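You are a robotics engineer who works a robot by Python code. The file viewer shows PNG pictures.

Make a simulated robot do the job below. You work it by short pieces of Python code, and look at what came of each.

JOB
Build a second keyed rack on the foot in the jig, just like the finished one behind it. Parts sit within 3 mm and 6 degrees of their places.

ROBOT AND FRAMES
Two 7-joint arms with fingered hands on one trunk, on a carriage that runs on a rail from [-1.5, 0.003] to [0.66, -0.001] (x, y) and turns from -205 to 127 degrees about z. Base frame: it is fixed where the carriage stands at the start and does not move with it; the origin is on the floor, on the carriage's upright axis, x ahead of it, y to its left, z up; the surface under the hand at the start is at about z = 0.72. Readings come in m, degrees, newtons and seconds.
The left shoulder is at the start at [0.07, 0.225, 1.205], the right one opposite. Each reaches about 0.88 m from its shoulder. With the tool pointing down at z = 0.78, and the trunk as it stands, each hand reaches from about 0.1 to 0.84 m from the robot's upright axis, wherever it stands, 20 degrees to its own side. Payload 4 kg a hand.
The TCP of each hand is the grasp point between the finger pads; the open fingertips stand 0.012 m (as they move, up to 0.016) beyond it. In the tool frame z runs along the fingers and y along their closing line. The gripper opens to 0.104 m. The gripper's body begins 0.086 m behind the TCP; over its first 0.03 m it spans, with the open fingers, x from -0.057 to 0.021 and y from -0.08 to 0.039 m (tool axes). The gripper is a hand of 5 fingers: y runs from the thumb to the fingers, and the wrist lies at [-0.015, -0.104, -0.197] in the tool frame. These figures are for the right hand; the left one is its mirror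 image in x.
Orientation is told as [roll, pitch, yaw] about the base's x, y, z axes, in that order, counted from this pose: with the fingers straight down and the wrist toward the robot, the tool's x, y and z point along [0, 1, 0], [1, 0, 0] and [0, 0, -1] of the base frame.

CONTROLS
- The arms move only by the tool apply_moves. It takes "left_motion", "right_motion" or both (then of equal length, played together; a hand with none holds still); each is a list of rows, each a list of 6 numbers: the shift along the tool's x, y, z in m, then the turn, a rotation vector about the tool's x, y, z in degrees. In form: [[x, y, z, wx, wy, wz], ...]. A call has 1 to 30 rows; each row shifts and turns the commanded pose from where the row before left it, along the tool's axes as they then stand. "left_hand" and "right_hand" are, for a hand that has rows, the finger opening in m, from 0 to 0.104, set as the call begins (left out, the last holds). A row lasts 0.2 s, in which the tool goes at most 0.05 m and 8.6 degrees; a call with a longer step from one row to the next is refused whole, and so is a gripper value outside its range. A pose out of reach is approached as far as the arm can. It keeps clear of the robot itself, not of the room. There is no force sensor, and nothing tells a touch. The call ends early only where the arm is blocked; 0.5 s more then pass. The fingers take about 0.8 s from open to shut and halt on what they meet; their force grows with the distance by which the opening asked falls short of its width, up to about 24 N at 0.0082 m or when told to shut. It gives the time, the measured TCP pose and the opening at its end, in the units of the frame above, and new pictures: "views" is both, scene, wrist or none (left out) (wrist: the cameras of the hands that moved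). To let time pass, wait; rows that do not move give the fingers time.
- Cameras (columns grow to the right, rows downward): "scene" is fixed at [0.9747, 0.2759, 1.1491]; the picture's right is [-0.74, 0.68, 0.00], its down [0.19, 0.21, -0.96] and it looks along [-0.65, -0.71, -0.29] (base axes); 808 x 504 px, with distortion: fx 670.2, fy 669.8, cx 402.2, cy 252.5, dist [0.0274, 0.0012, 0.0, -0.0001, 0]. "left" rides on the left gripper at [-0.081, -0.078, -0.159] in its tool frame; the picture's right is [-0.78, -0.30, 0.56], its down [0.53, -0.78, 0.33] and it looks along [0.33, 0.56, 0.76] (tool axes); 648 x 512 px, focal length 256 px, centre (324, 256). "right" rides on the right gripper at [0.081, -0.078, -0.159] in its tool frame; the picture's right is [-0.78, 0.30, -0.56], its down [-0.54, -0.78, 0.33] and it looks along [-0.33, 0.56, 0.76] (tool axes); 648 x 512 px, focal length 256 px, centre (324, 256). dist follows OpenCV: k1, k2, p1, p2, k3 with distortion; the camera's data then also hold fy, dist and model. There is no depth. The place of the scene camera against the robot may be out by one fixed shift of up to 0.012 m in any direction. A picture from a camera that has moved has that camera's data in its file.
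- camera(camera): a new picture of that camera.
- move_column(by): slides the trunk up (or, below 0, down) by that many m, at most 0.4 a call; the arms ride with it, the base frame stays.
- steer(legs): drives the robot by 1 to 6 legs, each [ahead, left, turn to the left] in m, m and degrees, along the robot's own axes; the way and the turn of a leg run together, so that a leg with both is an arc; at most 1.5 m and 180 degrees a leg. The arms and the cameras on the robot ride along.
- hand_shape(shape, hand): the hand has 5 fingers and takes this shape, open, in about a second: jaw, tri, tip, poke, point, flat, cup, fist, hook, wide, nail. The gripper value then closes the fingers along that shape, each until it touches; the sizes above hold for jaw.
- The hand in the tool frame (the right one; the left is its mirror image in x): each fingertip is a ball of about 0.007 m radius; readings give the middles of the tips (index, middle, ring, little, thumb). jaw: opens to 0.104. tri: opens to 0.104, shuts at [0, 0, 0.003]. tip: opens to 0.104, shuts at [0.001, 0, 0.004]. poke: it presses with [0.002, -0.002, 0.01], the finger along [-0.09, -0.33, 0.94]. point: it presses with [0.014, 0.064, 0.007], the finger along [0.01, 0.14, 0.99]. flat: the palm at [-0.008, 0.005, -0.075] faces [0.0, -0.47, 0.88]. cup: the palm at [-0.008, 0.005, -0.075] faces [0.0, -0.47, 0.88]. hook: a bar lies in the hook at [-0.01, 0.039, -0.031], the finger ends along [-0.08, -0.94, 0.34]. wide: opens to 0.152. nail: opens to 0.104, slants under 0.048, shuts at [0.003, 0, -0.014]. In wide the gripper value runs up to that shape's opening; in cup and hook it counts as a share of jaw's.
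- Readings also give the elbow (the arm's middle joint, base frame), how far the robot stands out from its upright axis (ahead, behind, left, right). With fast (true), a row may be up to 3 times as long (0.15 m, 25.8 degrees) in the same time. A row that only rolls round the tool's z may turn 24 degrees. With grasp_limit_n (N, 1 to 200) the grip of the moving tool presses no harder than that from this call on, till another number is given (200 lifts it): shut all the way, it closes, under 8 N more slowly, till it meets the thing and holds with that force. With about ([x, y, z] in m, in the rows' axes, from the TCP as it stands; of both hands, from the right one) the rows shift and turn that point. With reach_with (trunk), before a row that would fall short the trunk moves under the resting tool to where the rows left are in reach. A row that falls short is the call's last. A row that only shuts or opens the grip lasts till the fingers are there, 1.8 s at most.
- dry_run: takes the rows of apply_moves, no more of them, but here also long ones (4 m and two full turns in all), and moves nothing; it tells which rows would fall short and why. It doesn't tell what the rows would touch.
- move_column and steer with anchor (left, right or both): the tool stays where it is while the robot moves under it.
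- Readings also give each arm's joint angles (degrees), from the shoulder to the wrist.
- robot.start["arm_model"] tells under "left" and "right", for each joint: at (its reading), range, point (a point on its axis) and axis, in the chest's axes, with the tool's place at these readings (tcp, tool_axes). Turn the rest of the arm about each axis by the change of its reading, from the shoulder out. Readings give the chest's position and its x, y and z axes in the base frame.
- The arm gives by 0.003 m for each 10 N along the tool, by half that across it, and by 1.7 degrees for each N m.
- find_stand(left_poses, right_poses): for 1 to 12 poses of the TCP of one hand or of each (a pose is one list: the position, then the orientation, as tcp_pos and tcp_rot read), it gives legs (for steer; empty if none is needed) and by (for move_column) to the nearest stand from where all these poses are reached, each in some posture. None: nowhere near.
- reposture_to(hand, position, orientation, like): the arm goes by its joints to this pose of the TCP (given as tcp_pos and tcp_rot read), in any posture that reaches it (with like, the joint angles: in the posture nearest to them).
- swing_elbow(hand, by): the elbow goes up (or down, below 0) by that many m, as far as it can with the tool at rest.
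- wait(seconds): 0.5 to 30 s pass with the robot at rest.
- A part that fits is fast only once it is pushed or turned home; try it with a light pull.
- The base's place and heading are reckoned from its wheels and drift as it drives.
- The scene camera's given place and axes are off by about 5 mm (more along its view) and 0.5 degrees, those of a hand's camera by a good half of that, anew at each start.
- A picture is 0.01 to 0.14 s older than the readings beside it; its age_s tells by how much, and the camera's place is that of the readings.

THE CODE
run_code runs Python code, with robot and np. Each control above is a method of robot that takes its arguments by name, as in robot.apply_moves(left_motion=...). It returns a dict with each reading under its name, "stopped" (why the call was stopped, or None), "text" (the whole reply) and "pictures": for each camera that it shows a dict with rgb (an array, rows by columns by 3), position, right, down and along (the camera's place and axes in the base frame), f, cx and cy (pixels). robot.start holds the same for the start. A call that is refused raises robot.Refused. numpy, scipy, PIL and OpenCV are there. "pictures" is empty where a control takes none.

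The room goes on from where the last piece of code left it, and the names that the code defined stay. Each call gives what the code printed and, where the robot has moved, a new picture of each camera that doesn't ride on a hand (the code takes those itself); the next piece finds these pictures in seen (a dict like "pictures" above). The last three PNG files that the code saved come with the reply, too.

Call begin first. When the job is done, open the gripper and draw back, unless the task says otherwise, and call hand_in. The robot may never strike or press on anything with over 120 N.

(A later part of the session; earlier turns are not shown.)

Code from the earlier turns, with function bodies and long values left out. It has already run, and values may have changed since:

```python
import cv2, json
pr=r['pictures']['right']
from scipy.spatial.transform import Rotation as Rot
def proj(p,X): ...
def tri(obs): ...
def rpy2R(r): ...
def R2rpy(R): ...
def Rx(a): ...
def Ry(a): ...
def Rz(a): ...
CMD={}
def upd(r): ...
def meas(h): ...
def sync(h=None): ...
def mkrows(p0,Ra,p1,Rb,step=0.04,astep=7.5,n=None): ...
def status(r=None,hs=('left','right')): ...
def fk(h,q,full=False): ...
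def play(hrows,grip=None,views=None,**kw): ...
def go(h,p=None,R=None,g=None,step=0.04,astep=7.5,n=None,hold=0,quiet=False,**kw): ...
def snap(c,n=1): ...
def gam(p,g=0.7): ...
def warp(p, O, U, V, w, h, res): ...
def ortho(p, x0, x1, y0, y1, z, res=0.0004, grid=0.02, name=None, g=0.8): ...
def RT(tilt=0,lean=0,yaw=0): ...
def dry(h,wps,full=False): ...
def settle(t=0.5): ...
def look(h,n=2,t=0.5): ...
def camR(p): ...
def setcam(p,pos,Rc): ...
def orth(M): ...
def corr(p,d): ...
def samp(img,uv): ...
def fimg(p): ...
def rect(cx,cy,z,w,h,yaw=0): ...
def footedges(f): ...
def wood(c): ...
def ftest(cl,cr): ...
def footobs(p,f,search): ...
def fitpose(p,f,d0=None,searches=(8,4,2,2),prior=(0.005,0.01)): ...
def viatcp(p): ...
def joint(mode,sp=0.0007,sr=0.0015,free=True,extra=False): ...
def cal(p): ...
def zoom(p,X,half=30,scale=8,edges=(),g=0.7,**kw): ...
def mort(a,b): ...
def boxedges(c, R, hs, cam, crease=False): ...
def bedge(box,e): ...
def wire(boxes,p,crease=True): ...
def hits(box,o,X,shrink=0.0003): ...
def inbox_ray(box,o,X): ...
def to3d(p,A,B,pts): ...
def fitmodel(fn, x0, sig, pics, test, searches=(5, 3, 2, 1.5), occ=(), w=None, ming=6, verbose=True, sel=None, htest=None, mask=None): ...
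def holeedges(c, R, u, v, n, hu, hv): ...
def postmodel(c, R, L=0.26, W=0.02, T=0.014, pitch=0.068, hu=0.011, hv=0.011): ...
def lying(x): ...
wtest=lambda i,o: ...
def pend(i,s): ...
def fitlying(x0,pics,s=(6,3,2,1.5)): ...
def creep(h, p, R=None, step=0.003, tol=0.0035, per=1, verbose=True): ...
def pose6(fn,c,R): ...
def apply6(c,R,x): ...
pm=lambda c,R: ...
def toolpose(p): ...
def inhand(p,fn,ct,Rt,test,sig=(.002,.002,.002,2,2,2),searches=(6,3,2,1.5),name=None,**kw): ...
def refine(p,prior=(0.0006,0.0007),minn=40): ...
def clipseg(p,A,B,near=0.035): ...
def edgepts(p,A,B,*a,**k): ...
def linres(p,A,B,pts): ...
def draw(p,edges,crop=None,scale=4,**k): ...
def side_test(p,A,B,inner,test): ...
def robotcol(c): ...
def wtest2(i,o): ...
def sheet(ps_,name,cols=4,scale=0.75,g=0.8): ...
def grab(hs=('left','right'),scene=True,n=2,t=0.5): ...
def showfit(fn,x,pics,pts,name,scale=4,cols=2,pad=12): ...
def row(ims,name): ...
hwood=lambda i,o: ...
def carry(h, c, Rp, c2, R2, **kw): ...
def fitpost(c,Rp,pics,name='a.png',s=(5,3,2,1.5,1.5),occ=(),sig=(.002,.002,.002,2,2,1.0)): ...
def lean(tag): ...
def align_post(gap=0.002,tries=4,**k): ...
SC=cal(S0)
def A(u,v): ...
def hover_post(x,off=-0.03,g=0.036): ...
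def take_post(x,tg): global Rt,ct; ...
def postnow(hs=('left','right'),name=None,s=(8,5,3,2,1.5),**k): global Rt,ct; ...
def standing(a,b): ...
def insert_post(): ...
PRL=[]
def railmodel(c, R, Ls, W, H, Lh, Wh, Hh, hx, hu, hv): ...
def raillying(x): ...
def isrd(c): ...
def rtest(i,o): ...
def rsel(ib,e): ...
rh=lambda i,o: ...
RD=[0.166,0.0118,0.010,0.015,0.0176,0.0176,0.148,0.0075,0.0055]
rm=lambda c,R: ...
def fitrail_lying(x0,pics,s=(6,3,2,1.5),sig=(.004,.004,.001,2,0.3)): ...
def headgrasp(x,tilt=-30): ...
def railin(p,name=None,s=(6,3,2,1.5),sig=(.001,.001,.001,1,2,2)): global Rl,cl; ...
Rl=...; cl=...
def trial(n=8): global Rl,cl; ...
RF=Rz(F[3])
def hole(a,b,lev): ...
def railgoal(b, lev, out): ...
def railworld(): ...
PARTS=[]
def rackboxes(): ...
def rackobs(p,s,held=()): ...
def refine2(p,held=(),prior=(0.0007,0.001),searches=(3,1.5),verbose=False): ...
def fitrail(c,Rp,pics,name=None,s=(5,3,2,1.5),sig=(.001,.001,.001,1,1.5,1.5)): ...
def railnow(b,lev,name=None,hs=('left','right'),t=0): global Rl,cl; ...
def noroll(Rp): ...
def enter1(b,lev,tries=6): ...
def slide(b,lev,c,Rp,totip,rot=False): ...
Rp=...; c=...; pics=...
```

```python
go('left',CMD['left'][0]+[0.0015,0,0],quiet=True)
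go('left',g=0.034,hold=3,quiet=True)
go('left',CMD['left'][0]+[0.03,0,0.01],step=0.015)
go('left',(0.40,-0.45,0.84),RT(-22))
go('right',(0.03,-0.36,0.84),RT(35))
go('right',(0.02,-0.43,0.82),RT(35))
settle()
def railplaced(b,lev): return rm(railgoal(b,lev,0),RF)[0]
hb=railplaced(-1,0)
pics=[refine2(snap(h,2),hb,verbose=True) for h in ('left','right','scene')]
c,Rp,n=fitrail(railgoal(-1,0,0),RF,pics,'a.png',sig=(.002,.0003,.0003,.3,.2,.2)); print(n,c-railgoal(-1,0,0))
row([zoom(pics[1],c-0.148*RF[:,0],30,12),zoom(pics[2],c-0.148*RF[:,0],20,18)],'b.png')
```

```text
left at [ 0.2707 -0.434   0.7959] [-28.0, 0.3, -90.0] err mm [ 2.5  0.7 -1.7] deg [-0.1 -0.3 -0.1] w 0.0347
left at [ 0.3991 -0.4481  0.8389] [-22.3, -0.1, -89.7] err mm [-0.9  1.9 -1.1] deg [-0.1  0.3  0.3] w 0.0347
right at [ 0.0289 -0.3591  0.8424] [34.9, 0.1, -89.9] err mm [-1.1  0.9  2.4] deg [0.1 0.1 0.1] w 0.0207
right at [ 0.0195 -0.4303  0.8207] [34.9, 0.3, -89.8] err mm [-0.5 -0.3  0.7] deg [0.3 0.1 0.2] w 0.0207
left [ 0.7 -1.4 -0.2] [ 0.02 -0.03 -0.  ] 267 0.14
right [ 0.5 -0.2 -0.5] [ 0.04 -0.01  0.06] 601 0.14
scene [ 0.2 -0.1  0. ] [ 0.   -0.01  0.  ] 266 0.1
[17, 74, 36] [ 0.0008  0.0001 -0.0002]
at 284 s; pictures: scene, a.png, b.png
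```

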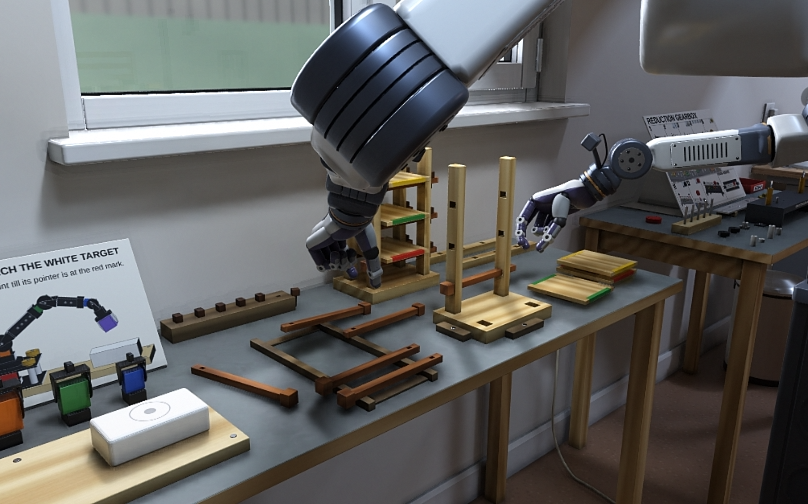

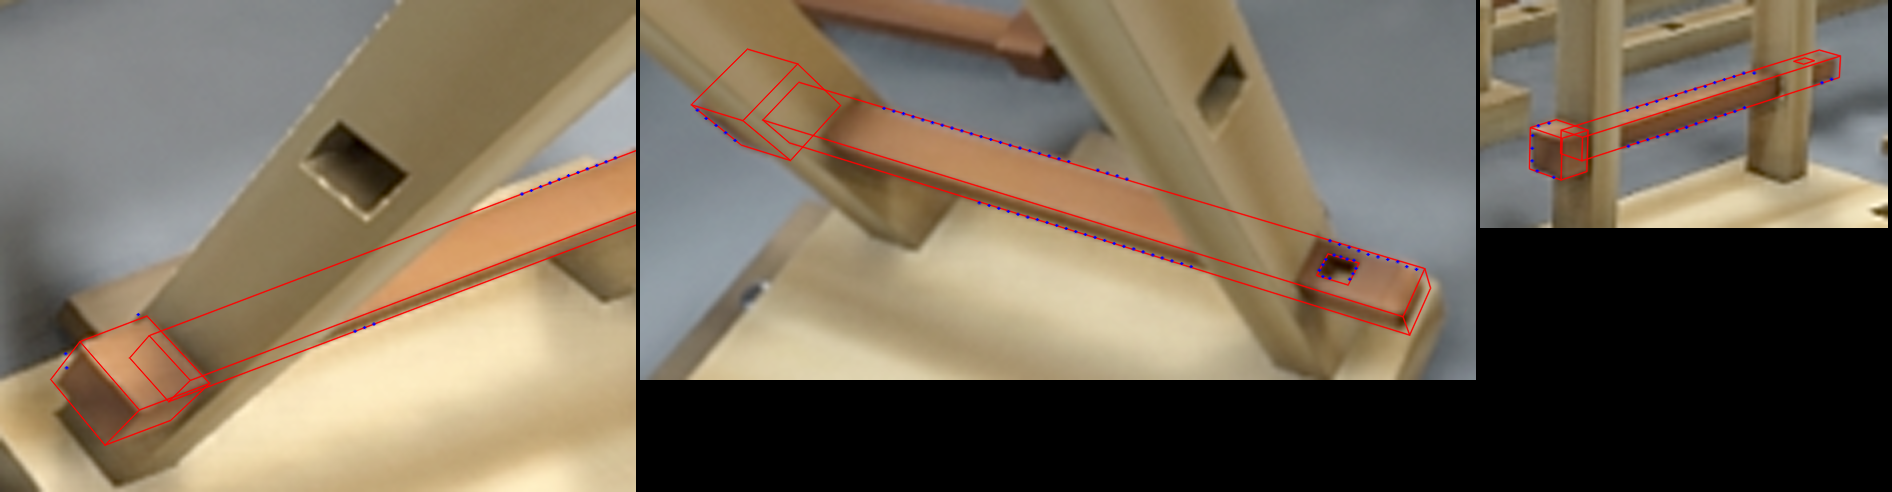

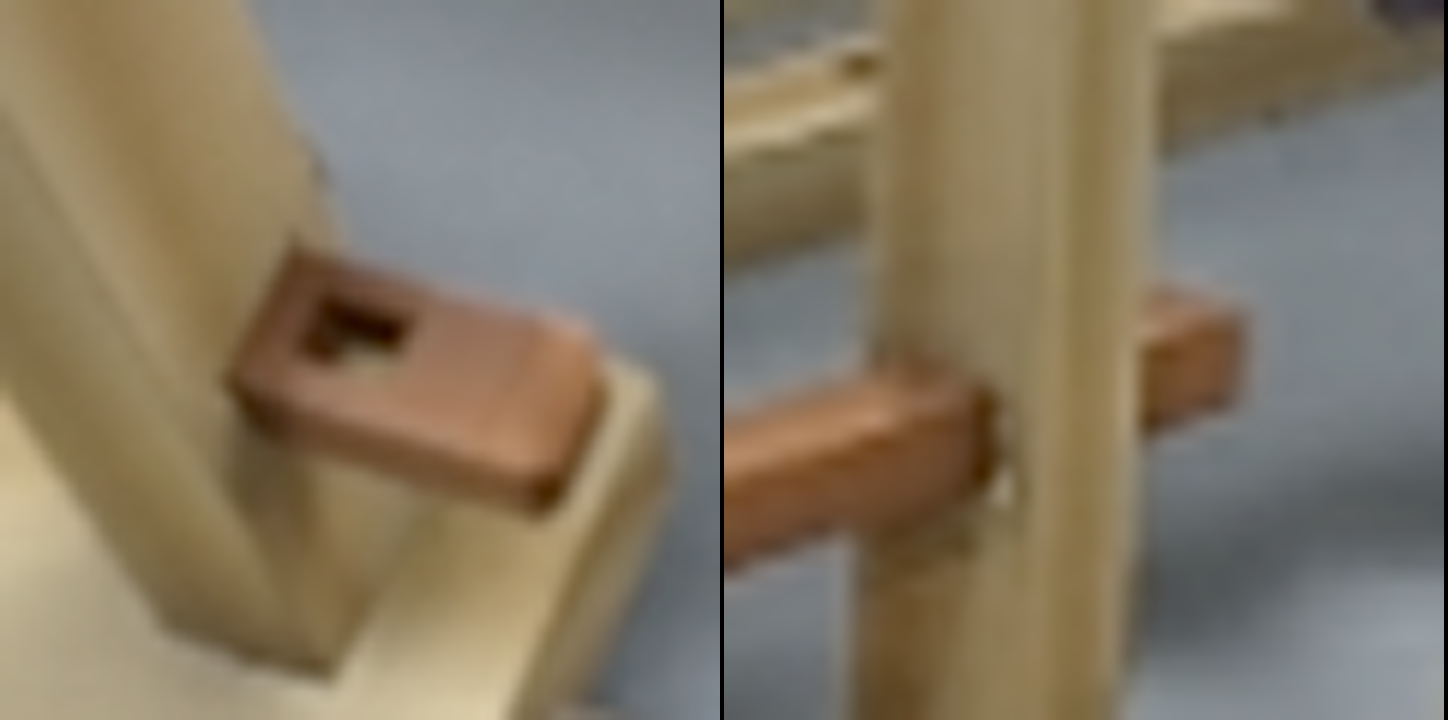

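```python
PARTS+=railplaced(-1,0)
go('right',(-0.08,-0.42,0.88),RT(20))
PK=[]
for p,R in [((0.48,-0.65,0.80),RT(0)),((0.54,-0.66,0.80),RT(12)),((0.46,-0.60,0.785),RT(-20)),((0.52,-0.56,0.79),RT(-10,-20))]:
    r=go('left',p,R,g=0.03)
    if r['stopped']: break
    PK.append(cal(look('left',3)))
sheet(PK,'a.png',2,1.4)
row([zoom(p,(0.385,-0.675,0.745),35,7,g=0.55) for p in PK],'b.png')
```

```text
right at [-0.079  -0.4183  0.8821] [20.0, -0.2, -89.7] err mm [1.  1.7 2.1] deg [-0.2 -0.   0.3] w 0.0207
left at [ 0.4801 -0.6494  0.7983] [-0.1, 0.1, -90.3] err mm [ 0.1  0.6 -1.7] deg [ 0.1  0.1 -0.3] w 0.029
left at [ 0.5388 -0.6573  0.7988] [11.9, 0.2, -90.2] err mm [-1.2  2.7 -1.2] deg [ 0.2  0.1 -0.2] w 0.029
left at [ 0.4604 -0.5994  0.7849] [-19.9, -0.2, -90.1] err mm [ 0.4  0.6 -0.1] deg [-0.2 -0.1 -0.1] w 0.029
left at [ 0.5191 -0.5581  0.7897] [-10.8, -19.7, -86.5] err mm [-0.9  1.9 -0.3] deg [-0.   0.2 -0.2] w 0.029
at 292 s; pictures: scene, a.png, b.png
```

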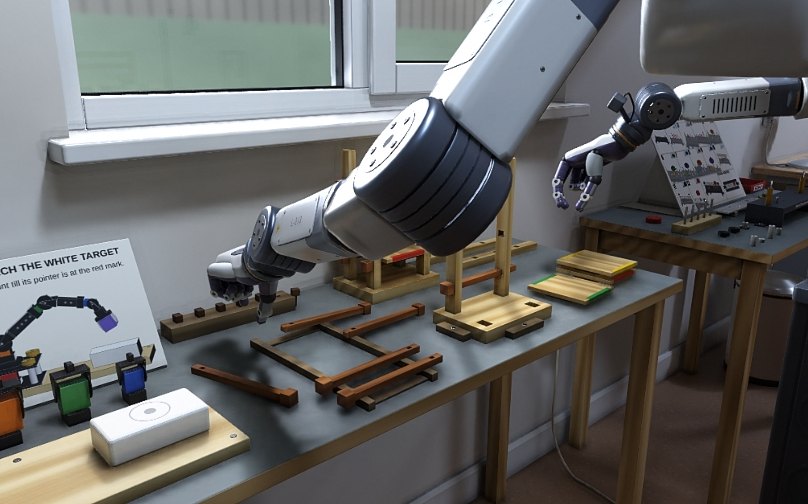

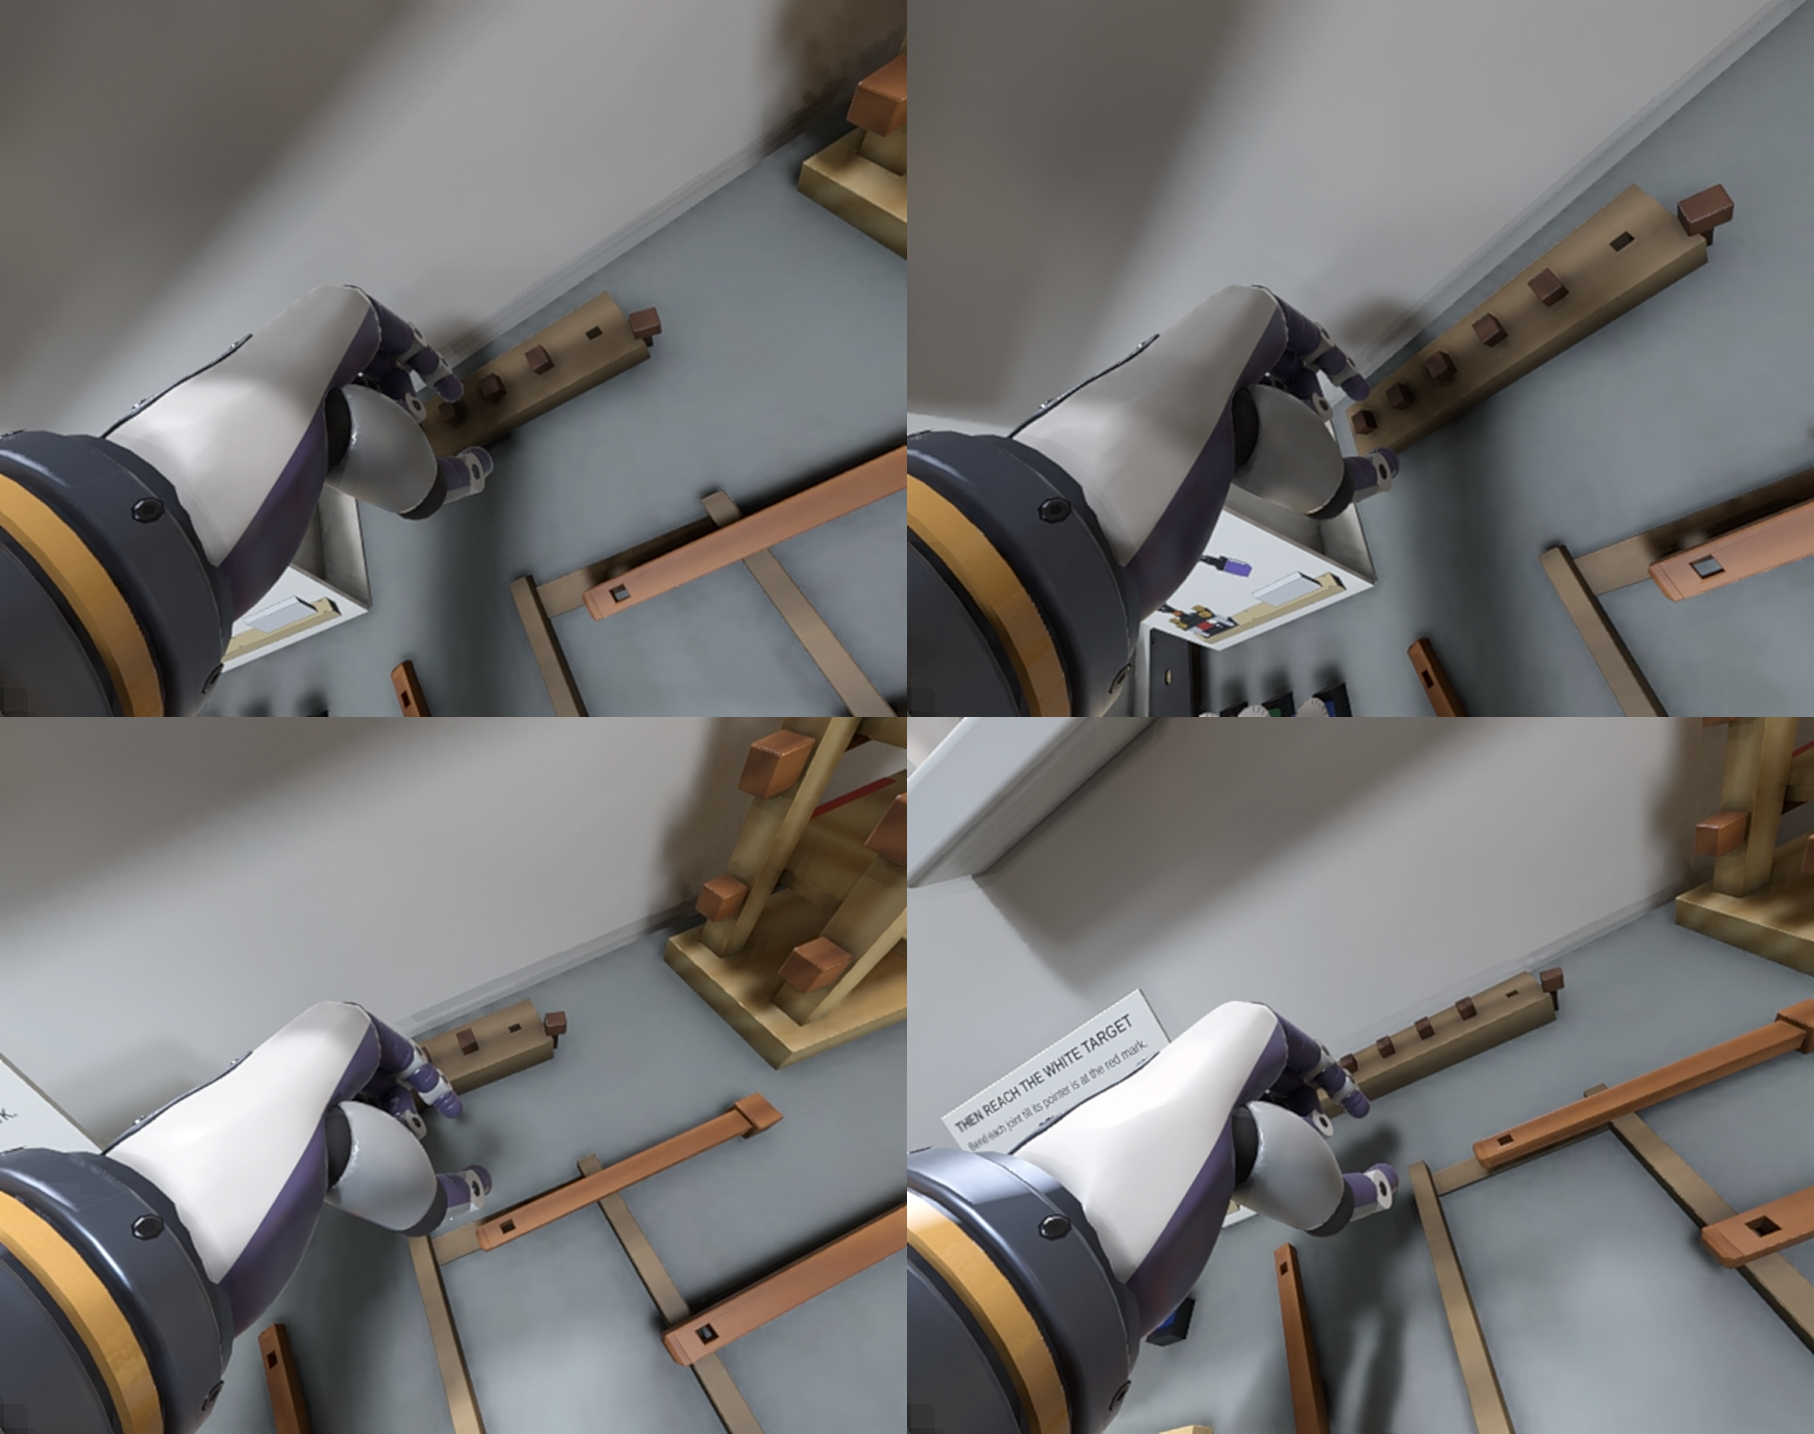

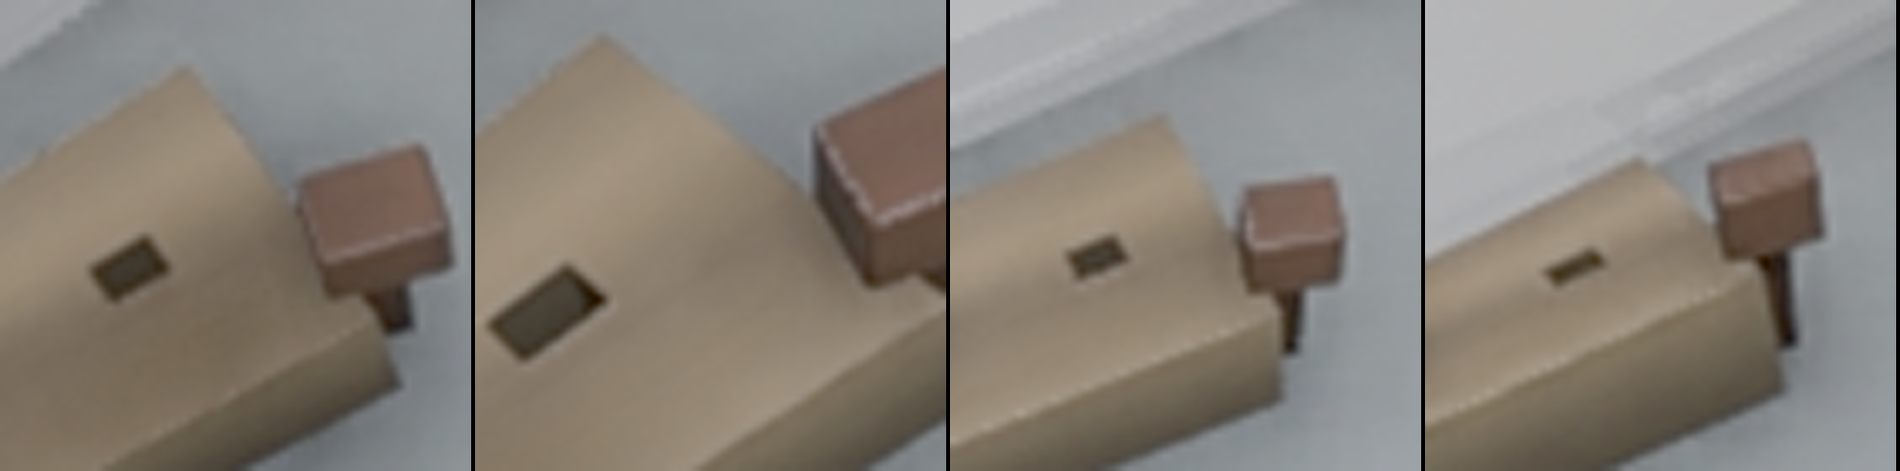

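```python
kp=PK+PRL[:4]+[SC]
def blockmodel(x):
    c=np.array([x[0],x[1],x[2]-x[6]/2]); R=Rz(x[3])
    return [(c,R,np.array(x[4:7])/2)],holeedges(np.array([x[0],x[1],x[2]])+R@np.array([x[7],0,0]),R,R[:,0],R[:,1],R[:,2],x[8]/2,x[9]/2)
btest=lambda i,o: i[0]>i[2]+8 and i[1]>i[2]+3 and o[0]<o[2]+7 and (i[0]-i[2])-(o[0]-o[2])>9 and not robotcol(o)
BL,pts=fitmodel(blockmodel,[0.484,-0.681,0.746,-1.5,0.216,0.036,0.027,-0.088,0.0075,0.0055],[.005,.005,.003,2,.005,.005,.003,.004,.001,.001],kp,btest,searches=(7,4,3,2,1.5),ming=3,htest=lambda i,o:i.sum()>o.sum()+30)
showfit(blockmodel,BL,kp[:2]+[SC],pts[:2]+pts[-1:],'a.png',3,3)
def keymodel(c,R,hx=0.012,hy=0.012,hz=0.012,sl=0.026,sx=0.0065,sy=0.0045):
    # c: middle of the head; R z: up
    return [(c,R,np.array([hx,hy,hz])/2),(c+R@np.array([0,0,-hz/2-sl/2]),R,np.array([sx,sy,sl])/2)],[]
def iskey(c): return c[0]>c[1]*1.12+1 and c[0]>c[2]*1.12+1 and c[0]-c[1]>(c[1]-c[2])*1.1
ktest=lambda i,o: (iskey(i) or i.sum()<110) and not iskey(o) and not robotcol(o) and (o.sum()>i.sum()+10 or o[2]>o[0]-3)
def keyfree(x): return keymodel(x[:3],Rz(x[5])@Ry(x[4])@Rx(x[3]),*x[6:])
def Z(k,u,v):
    p=PK[k]; a,b=proj(p,(0.385,-0.675,0.745))[0]; x0=int(np.clip(a-35,0,648-70));y0=int(np.clip(b-35,0,512-70)); sc=1900/(4*494)
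    return (p,x0+(u/sc-494*k)/7,y0+v/sc/7)
print(tri([Z(0,365,197),Z(2,1291,200),Z(3,1763,168)])); print(tri([Z(0,400,330),Z(2,1291,350),Z(3,1786,345)]))
```

```text
fit [ 0.4877 -0.6813  0.7457 -1.5436  0.2189  0.0429  0.025  -0.0896  0.0084  0.0061] 
  sd [0.0001 0.0001 0.0001 0.0362 0.0002 0.0001 0.0002 0.0001 0.0002 0.0002] n [102, 200, 84, 124, 122, 166, 152, 126, 89] med 0.22
(array([ 0.3723, -0.6657,  0.7562]), [array([ 0.5, -0.4]), array([-0. ,  0.5]), array([-0.4, -0.1])])
(array([ 0.3752, -0.6617,  0.7258]), [array([0.1, 0. ]), array([-0.2,  0. ]), array([ 0.1, -0.1])])
at 292 s; pictures: a.png
```

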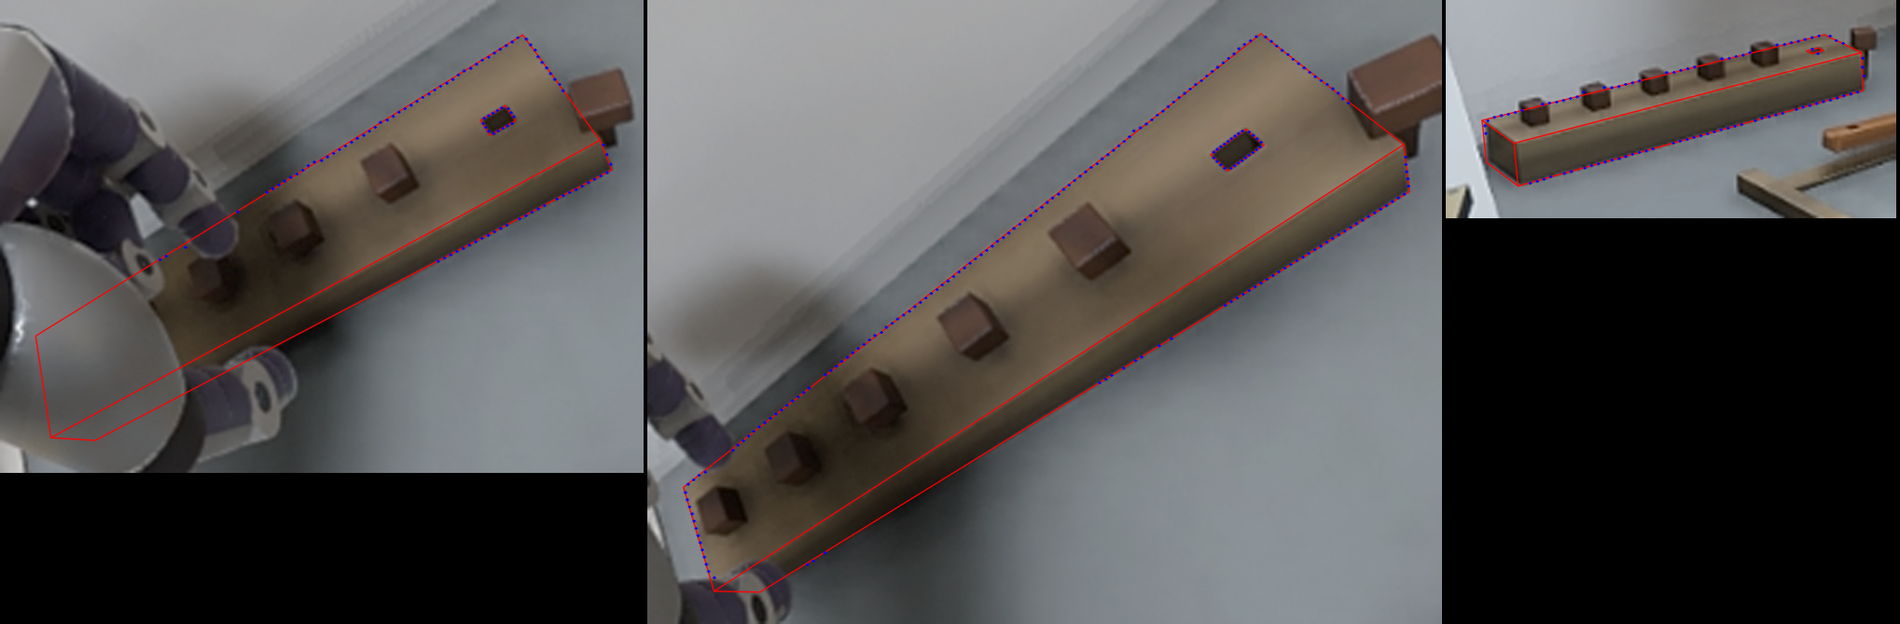

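```python
def bhole(k,B=None):
    B=BL if B is None else B
    return np.array([B[0],B[1],B[2]])+Rz(B[3])@np.array([-0.09+0.036*k,0,0])
hsel=lambda ib,e: ib==0
KEYS={}
for k in (1,2):
    x,pts=fitmodel(keyfree,list(bhole(k)+[0,0,0.0055])+[0,0,BL[3],0.010,0.012,0.011,0.026,0.0065,0.0045],[.002,.002,.002,0,0,3,.002,.002,.002,0,0,0],kp,ktest,searches=(3,2,1.5,1.5),ming=2.5,sel=hsel); KEYS[k]=x
ims=[zoom(p,x[:3],16,12,wire(keyfree(x)[0][:1],p),g=0.5,pts=q) for p,q in zip(kp[:2]+kp[3:4]+[SC],pts[:2]+pts[3:4]+pts[-1:])]
row(ims,'a.png')
xl,pts=fitmodel(keyfree,[0.3723,-0.6655,0.7515,0,0,75,0.010,0.0125,0.011,0.026,0.0065,0.0045],[.002,.002,.002,3,3,10,.001,.001,.001,.002,.001,.001],kp,ktest,searches=(4,3,2,1.5,1.5),ming=2.5,occ=blockmodel(BL)[0])
row([zoom(p,xl[:3]-[0,0,0.01],22,9,wire(keyfree(xl)[0],p),g=0.5,pts=q) for p,q in zip(kp[:4]+[SC],pts[:4]+pts[-1:])],'b.png')
```

```text
fit [ 0.434  -0.6799  0.7513  0.      0.     -2.058   0.0118  0.0129  0.0113  0.026   0.0065  0.0045] 
  sd [0.0001 0.0003 0.0004 0.     0.     0.8643 0.0002 0.0005 0.0007 0.     0.     0.    ] n [14, 21, 16, 12, 8, 11, 12, 10, 3] med 0.18
fit [ 0.4698 -0.6807  0.7516  0.      0.     -1.5925  0.0115  0.0129  0.0115  0.026   0.0065  0.0045] 
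  sd [0.0001 0.0003 0.0004 0.     0.     1.246  0.0002 0.0005 0.0006 0.     0.     0.    ] n [10, 19, 4, 10, 7, 10, 12, 12, 7] med 0.2
fit [ 0.3731 -0.6649  0.7508 -3.1353 -0.2422 72.2155  0.0112  0.0137  0.0114  0.0215  0.0062  0.0044] 
  sd [0.0001 0.0002 0.0003 0.3741 1.212  0.7758 0.0003 0.0001 0.0004 0.001  0.0008 0.0002] n [24, 42, 19, 23, 17, 22, 17, 24, 9] med 0.19
at 292 s; pictures: a.png, b.png
```

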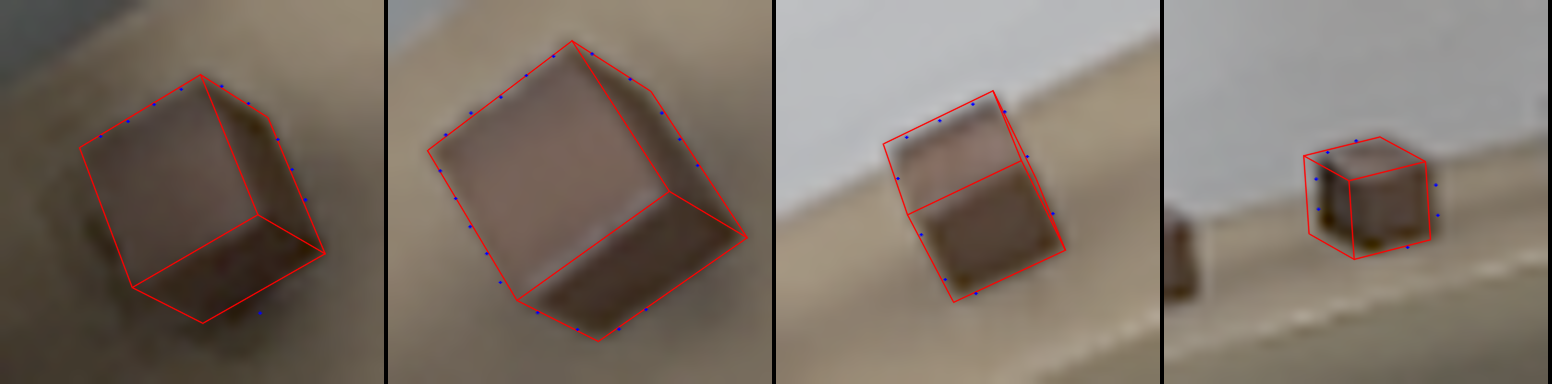

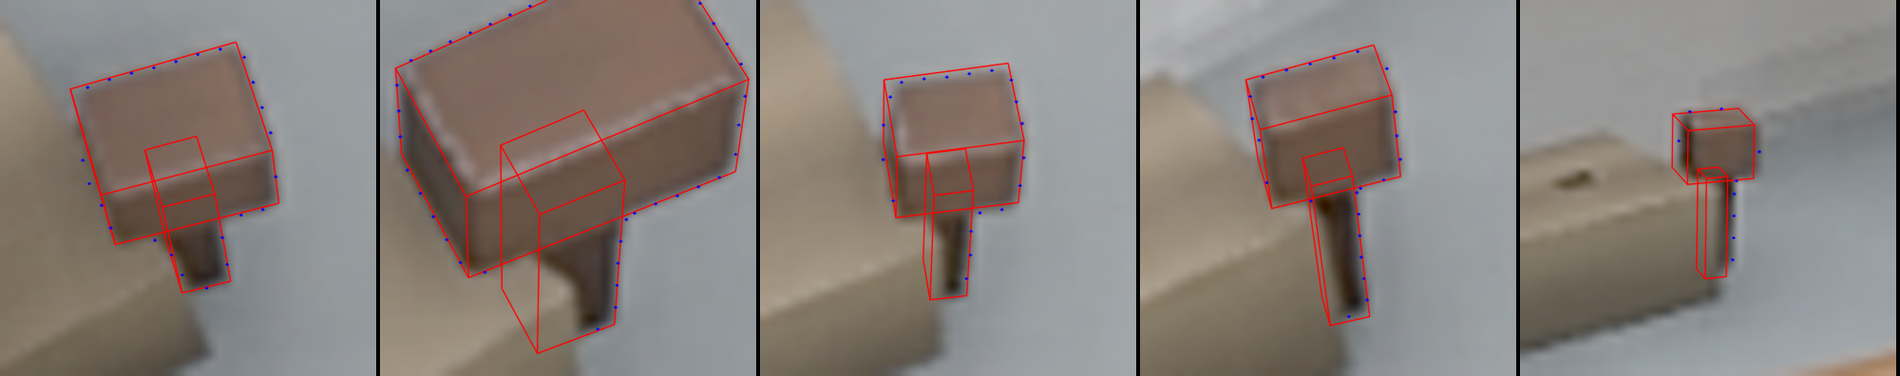

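```python
p_r0=cal(dict(pr,hand='right',tcp=np.array(robot.start['right_tcp_pos']),R=rpy2R(robot.start['right_tcp_rot'])))
ims=[]
for p in (SC,PK[3],PRL[0],p_r0):
    E=[((0.7,-0.695,1.006),(0.7,y,1.006)) for y in (-0.75,)]+[((0.7,y,1.006),(0.7,y,0.99)) for y in (-0.73,-0.74,-0.75,-0.76)]
    ims.append(zoom(p,(0.7,-0.73,1.006),39,6,E,g=0.8))
row(ims,'a.png')
ims=[]
for p in (PK[0],PK[1],PK[2]):
    E=[((0.3,y,0.7205),(0.34,y,0.7205)) for y in (-0.72,-0.73,-0.74,-0.75)]
    ims.append(zoom(p,(0.34,-0.73,0.72),50,6,E,g=0.8))
row(ims,'b.png')
print('poster top',tri([(SC,129,238),(PK[3],(1143-907)/1.4,(990-717)/1.4)]),'bottom',tri([(SC,167,366),(PK[0],371/1.4,608/1.4),(PK[1],(1375-907)/1.4,582/1.4)]))
```

```text
poster top (array([ 0.6351, -0.6855,  0.8891]), [array([0.1, 0.9]), array([-0.8, -1.2])]) bottom (array([ 0.6371, -0.5919,  0.7236]), [array([-0.3, -0.2]), array([-0.4,  0. ]), array([0.9, 0.1])])
at 292 s; pictures: a.png, b.png
```

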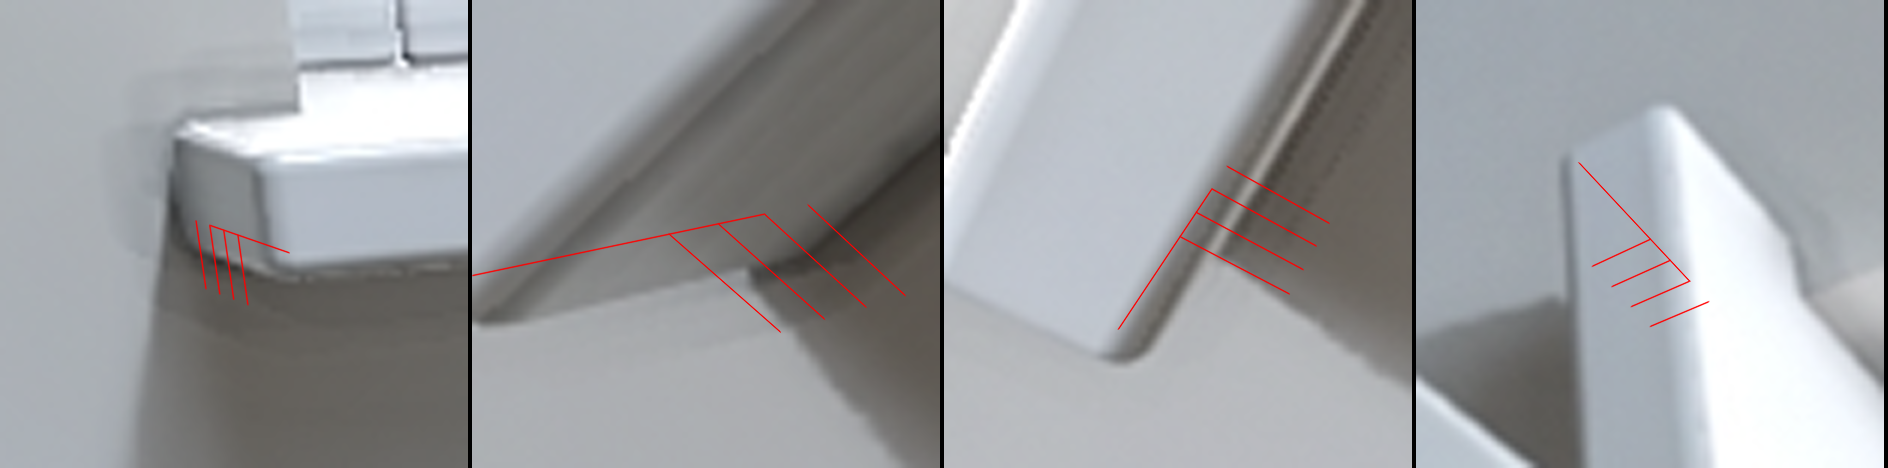

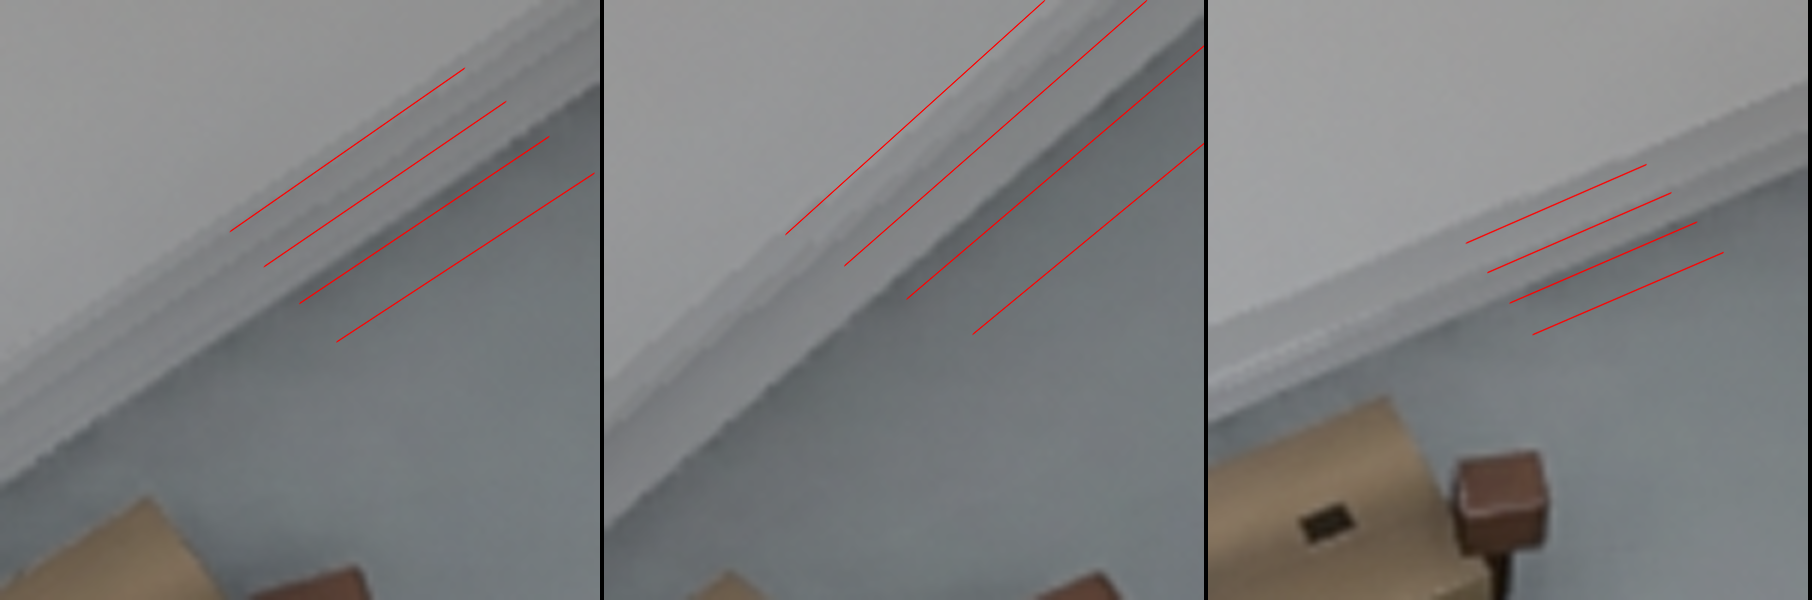

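```python
def ZZ(p,X,half,sc,k,u,v):
    a,b=proj(p,X)[0]; H,W=p['rgb'].shape[:2]; x0=int(np.clip(a-half,0,W-2*half));y0=int(np.clip(b-half,0,H-2*half))
    return (p,x0+(u-(2*half*sc+4)*k)/sc,y0+v/sc)
Xs=(0.7,-0.73,1.006)
print(tri([ZZ(SC,Xs,39,6,0,178,235),ZZ(PK[3],Xs,39,6,1,748,270),ZZ(PRL[0],Xs,39,6,2,1210,255)]))
print(tri([ZZ(SC,Xs,39,6,0,270,277),ZZ(PK[3],Xs,39,6,1,482,322),ZZ(PRL[0],Xs,39,6,2,1125,362)]))
kc=xl[:3]
for tilt in (0,-15):
    dry('left',[(kc+[0,0,0.06],RT(tilt,0,-18)),(kc+[0,0,0.004],RT(tilt,0,-18)),(kc+[0,0,0.05],RT(tilt,0,-18)),(bhole(0)+[0,0,0.05],RT(tilt,0,-92)),(bhole(0)+[0,0,0.01],RT(tilt,0,-92))])
    dry('left',[(kc+[0,0,0.06],RT(tilt,0,-108)),(kc+[0,0,0.004],RT(tilt,0,-108))])
    dry('left',[(kc+[0,0,0.06],RT(tilt,0,72)),(kc+[0,0,0.004],RT(tilt,0,72)),(bhole(0)+[0,0,0.05],RT(tilt,0,-2))])
status()
```

```text
(array([ 0.7089, -0.7452,  1.0028]), [array([-0.3,  1.7]), array([-2.8, -0.4]), array([-0.3, -2.1])])
(array([ 0.7049, -0.6941,  1.0022]), [array([-0.1, -0.7]), array([-1.1,  0.2]), array([1.7, 0.3])])
left hand would fall short: row 4, 5 (row 4: the arm is stretched; short by 0.01 m and 24.0 degrees; the last pose is in reach with the trunk moved by -0.2 m; with reach_with the robot looks for a place from which the rows are in reach)
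left hand would fall short: row 1, 2 (row 1: the arm is stretched; short by 0.04 m and 25.0 degrees; the last pose is in reach with the trunk moved by -0.2 m; with reach_with the robot looks for a place from which the rows are in reach)
every row is in reach
left hand would fall short: row 4, 5 (row 4: the arm is stretched; short by 0.019 m and 47.0 degrees; no clear posture reaches the last pose from here; with reach_with the robot looks for a place from which the rows are in reach)
left hand would fall short: row 1, 2 (row 1: joint 4 at its end (1 is at the shoulder); short by 0.064 m and 39.0 degrees; no clear posture reaches the last pose from here; with reach_with the robot looks for a place from which the rows are in reach)
every row is in reach
left [0.5189, -0.5582, 0.7897] [-10.8, -19.7, -86.4] w 0.029 J [1.5, 43.4, -23.0, 83.0, 21.2, -14.2, 36.4] el [0.6126, -0.1003, 1.0554]
right [-0.0785, -0.4184, 0.882] [20.0, -0.1, -89.7] w 0.0207 J [-8.3, 56.0, -22.5, 120.9, 33.1, -44.2, 49.1] el [-0.3432, -0.0536, 1.1086]
t 292.3 base [0.166, -0.0007, -90.4] chest [0.1621, -0.001, 1.306] stopped None
at 292 s; pictures: scene
```

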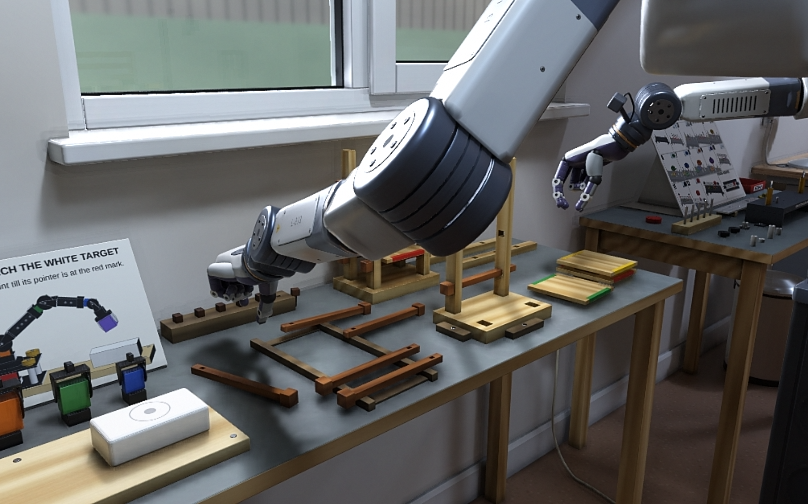

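```python
KD=[0.0115,0.0133,0.0114,0.023,0.0066,0.0046]
km=lambda c,R: keymodel(c,R,*KD)
Rg=RT(-30,0,66); tg=xl[:3]+[0,0,0.003]-Rg@np.array([0,0,0.0035])
go('left',(0.47,-0.58,0.82),RT(-15))
dry('left',[(tg+[0.05,0.02,0.05],Rg),(tg+[0,0,0.03],Rg),(tg,Rg)])
go('left',tg+[0.05,0.02,0.05],Rg,g=0.028)
go('left',tg+[0.015,0,0.028],step=0.015)
pl_,pr_,ps_=grab(); status(hs=['left'])
sheet([gam(pl_)['rgb'],gam(pr_)['rgb'],cv2.resize(gam(ps_)['rgb'][100:356,180:504],None,fx=2,fy=2,interpolation=cv2.INTER_CUBIC),zoom(pl_,xl[:3],(54,42),6,wire(km(xl[:3],Rz(xl[5])@Rx(xl[3]))[0],pl_))],'a.png',2,1.4)
```

```text
left at [ 0.4715 -0.5789  0.8192] [-14.6, -0.1, -90.2] err mm [ 1.5  1.1 -0.8] deg [-0.1 -0.4 -0.2] w 0.029
every row is in reach
left at [ 0.4235 -0.6435  0.8077] [-30.4, 0.0, -24.2] err mm [-0.3 -0.2  0.9] deg [-0.4  0.2 -0.2] w 0.028
left at [ 0.3903 -0.6629  0.7859] [-30.3, -0.1, -24.3] err mm [1.5 0.4 1.1] deg [-0.3  0.  -0.3] w 0.028
left [0.39, -0.6626, 0.7859] [-30.3, -0.1, -24.3] w 0.028 J [22.0, 10.5, -25.2, 67.0, -23.4, -58.2, 109.7] el [0.4358, -0.2139, 1.0036]
t 297.4 base [0.166, -0.0007, -90.4] chest [0.161, 0.0001, 1.3064] stopped None
at 297 s; pictures: scene, a.png
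```

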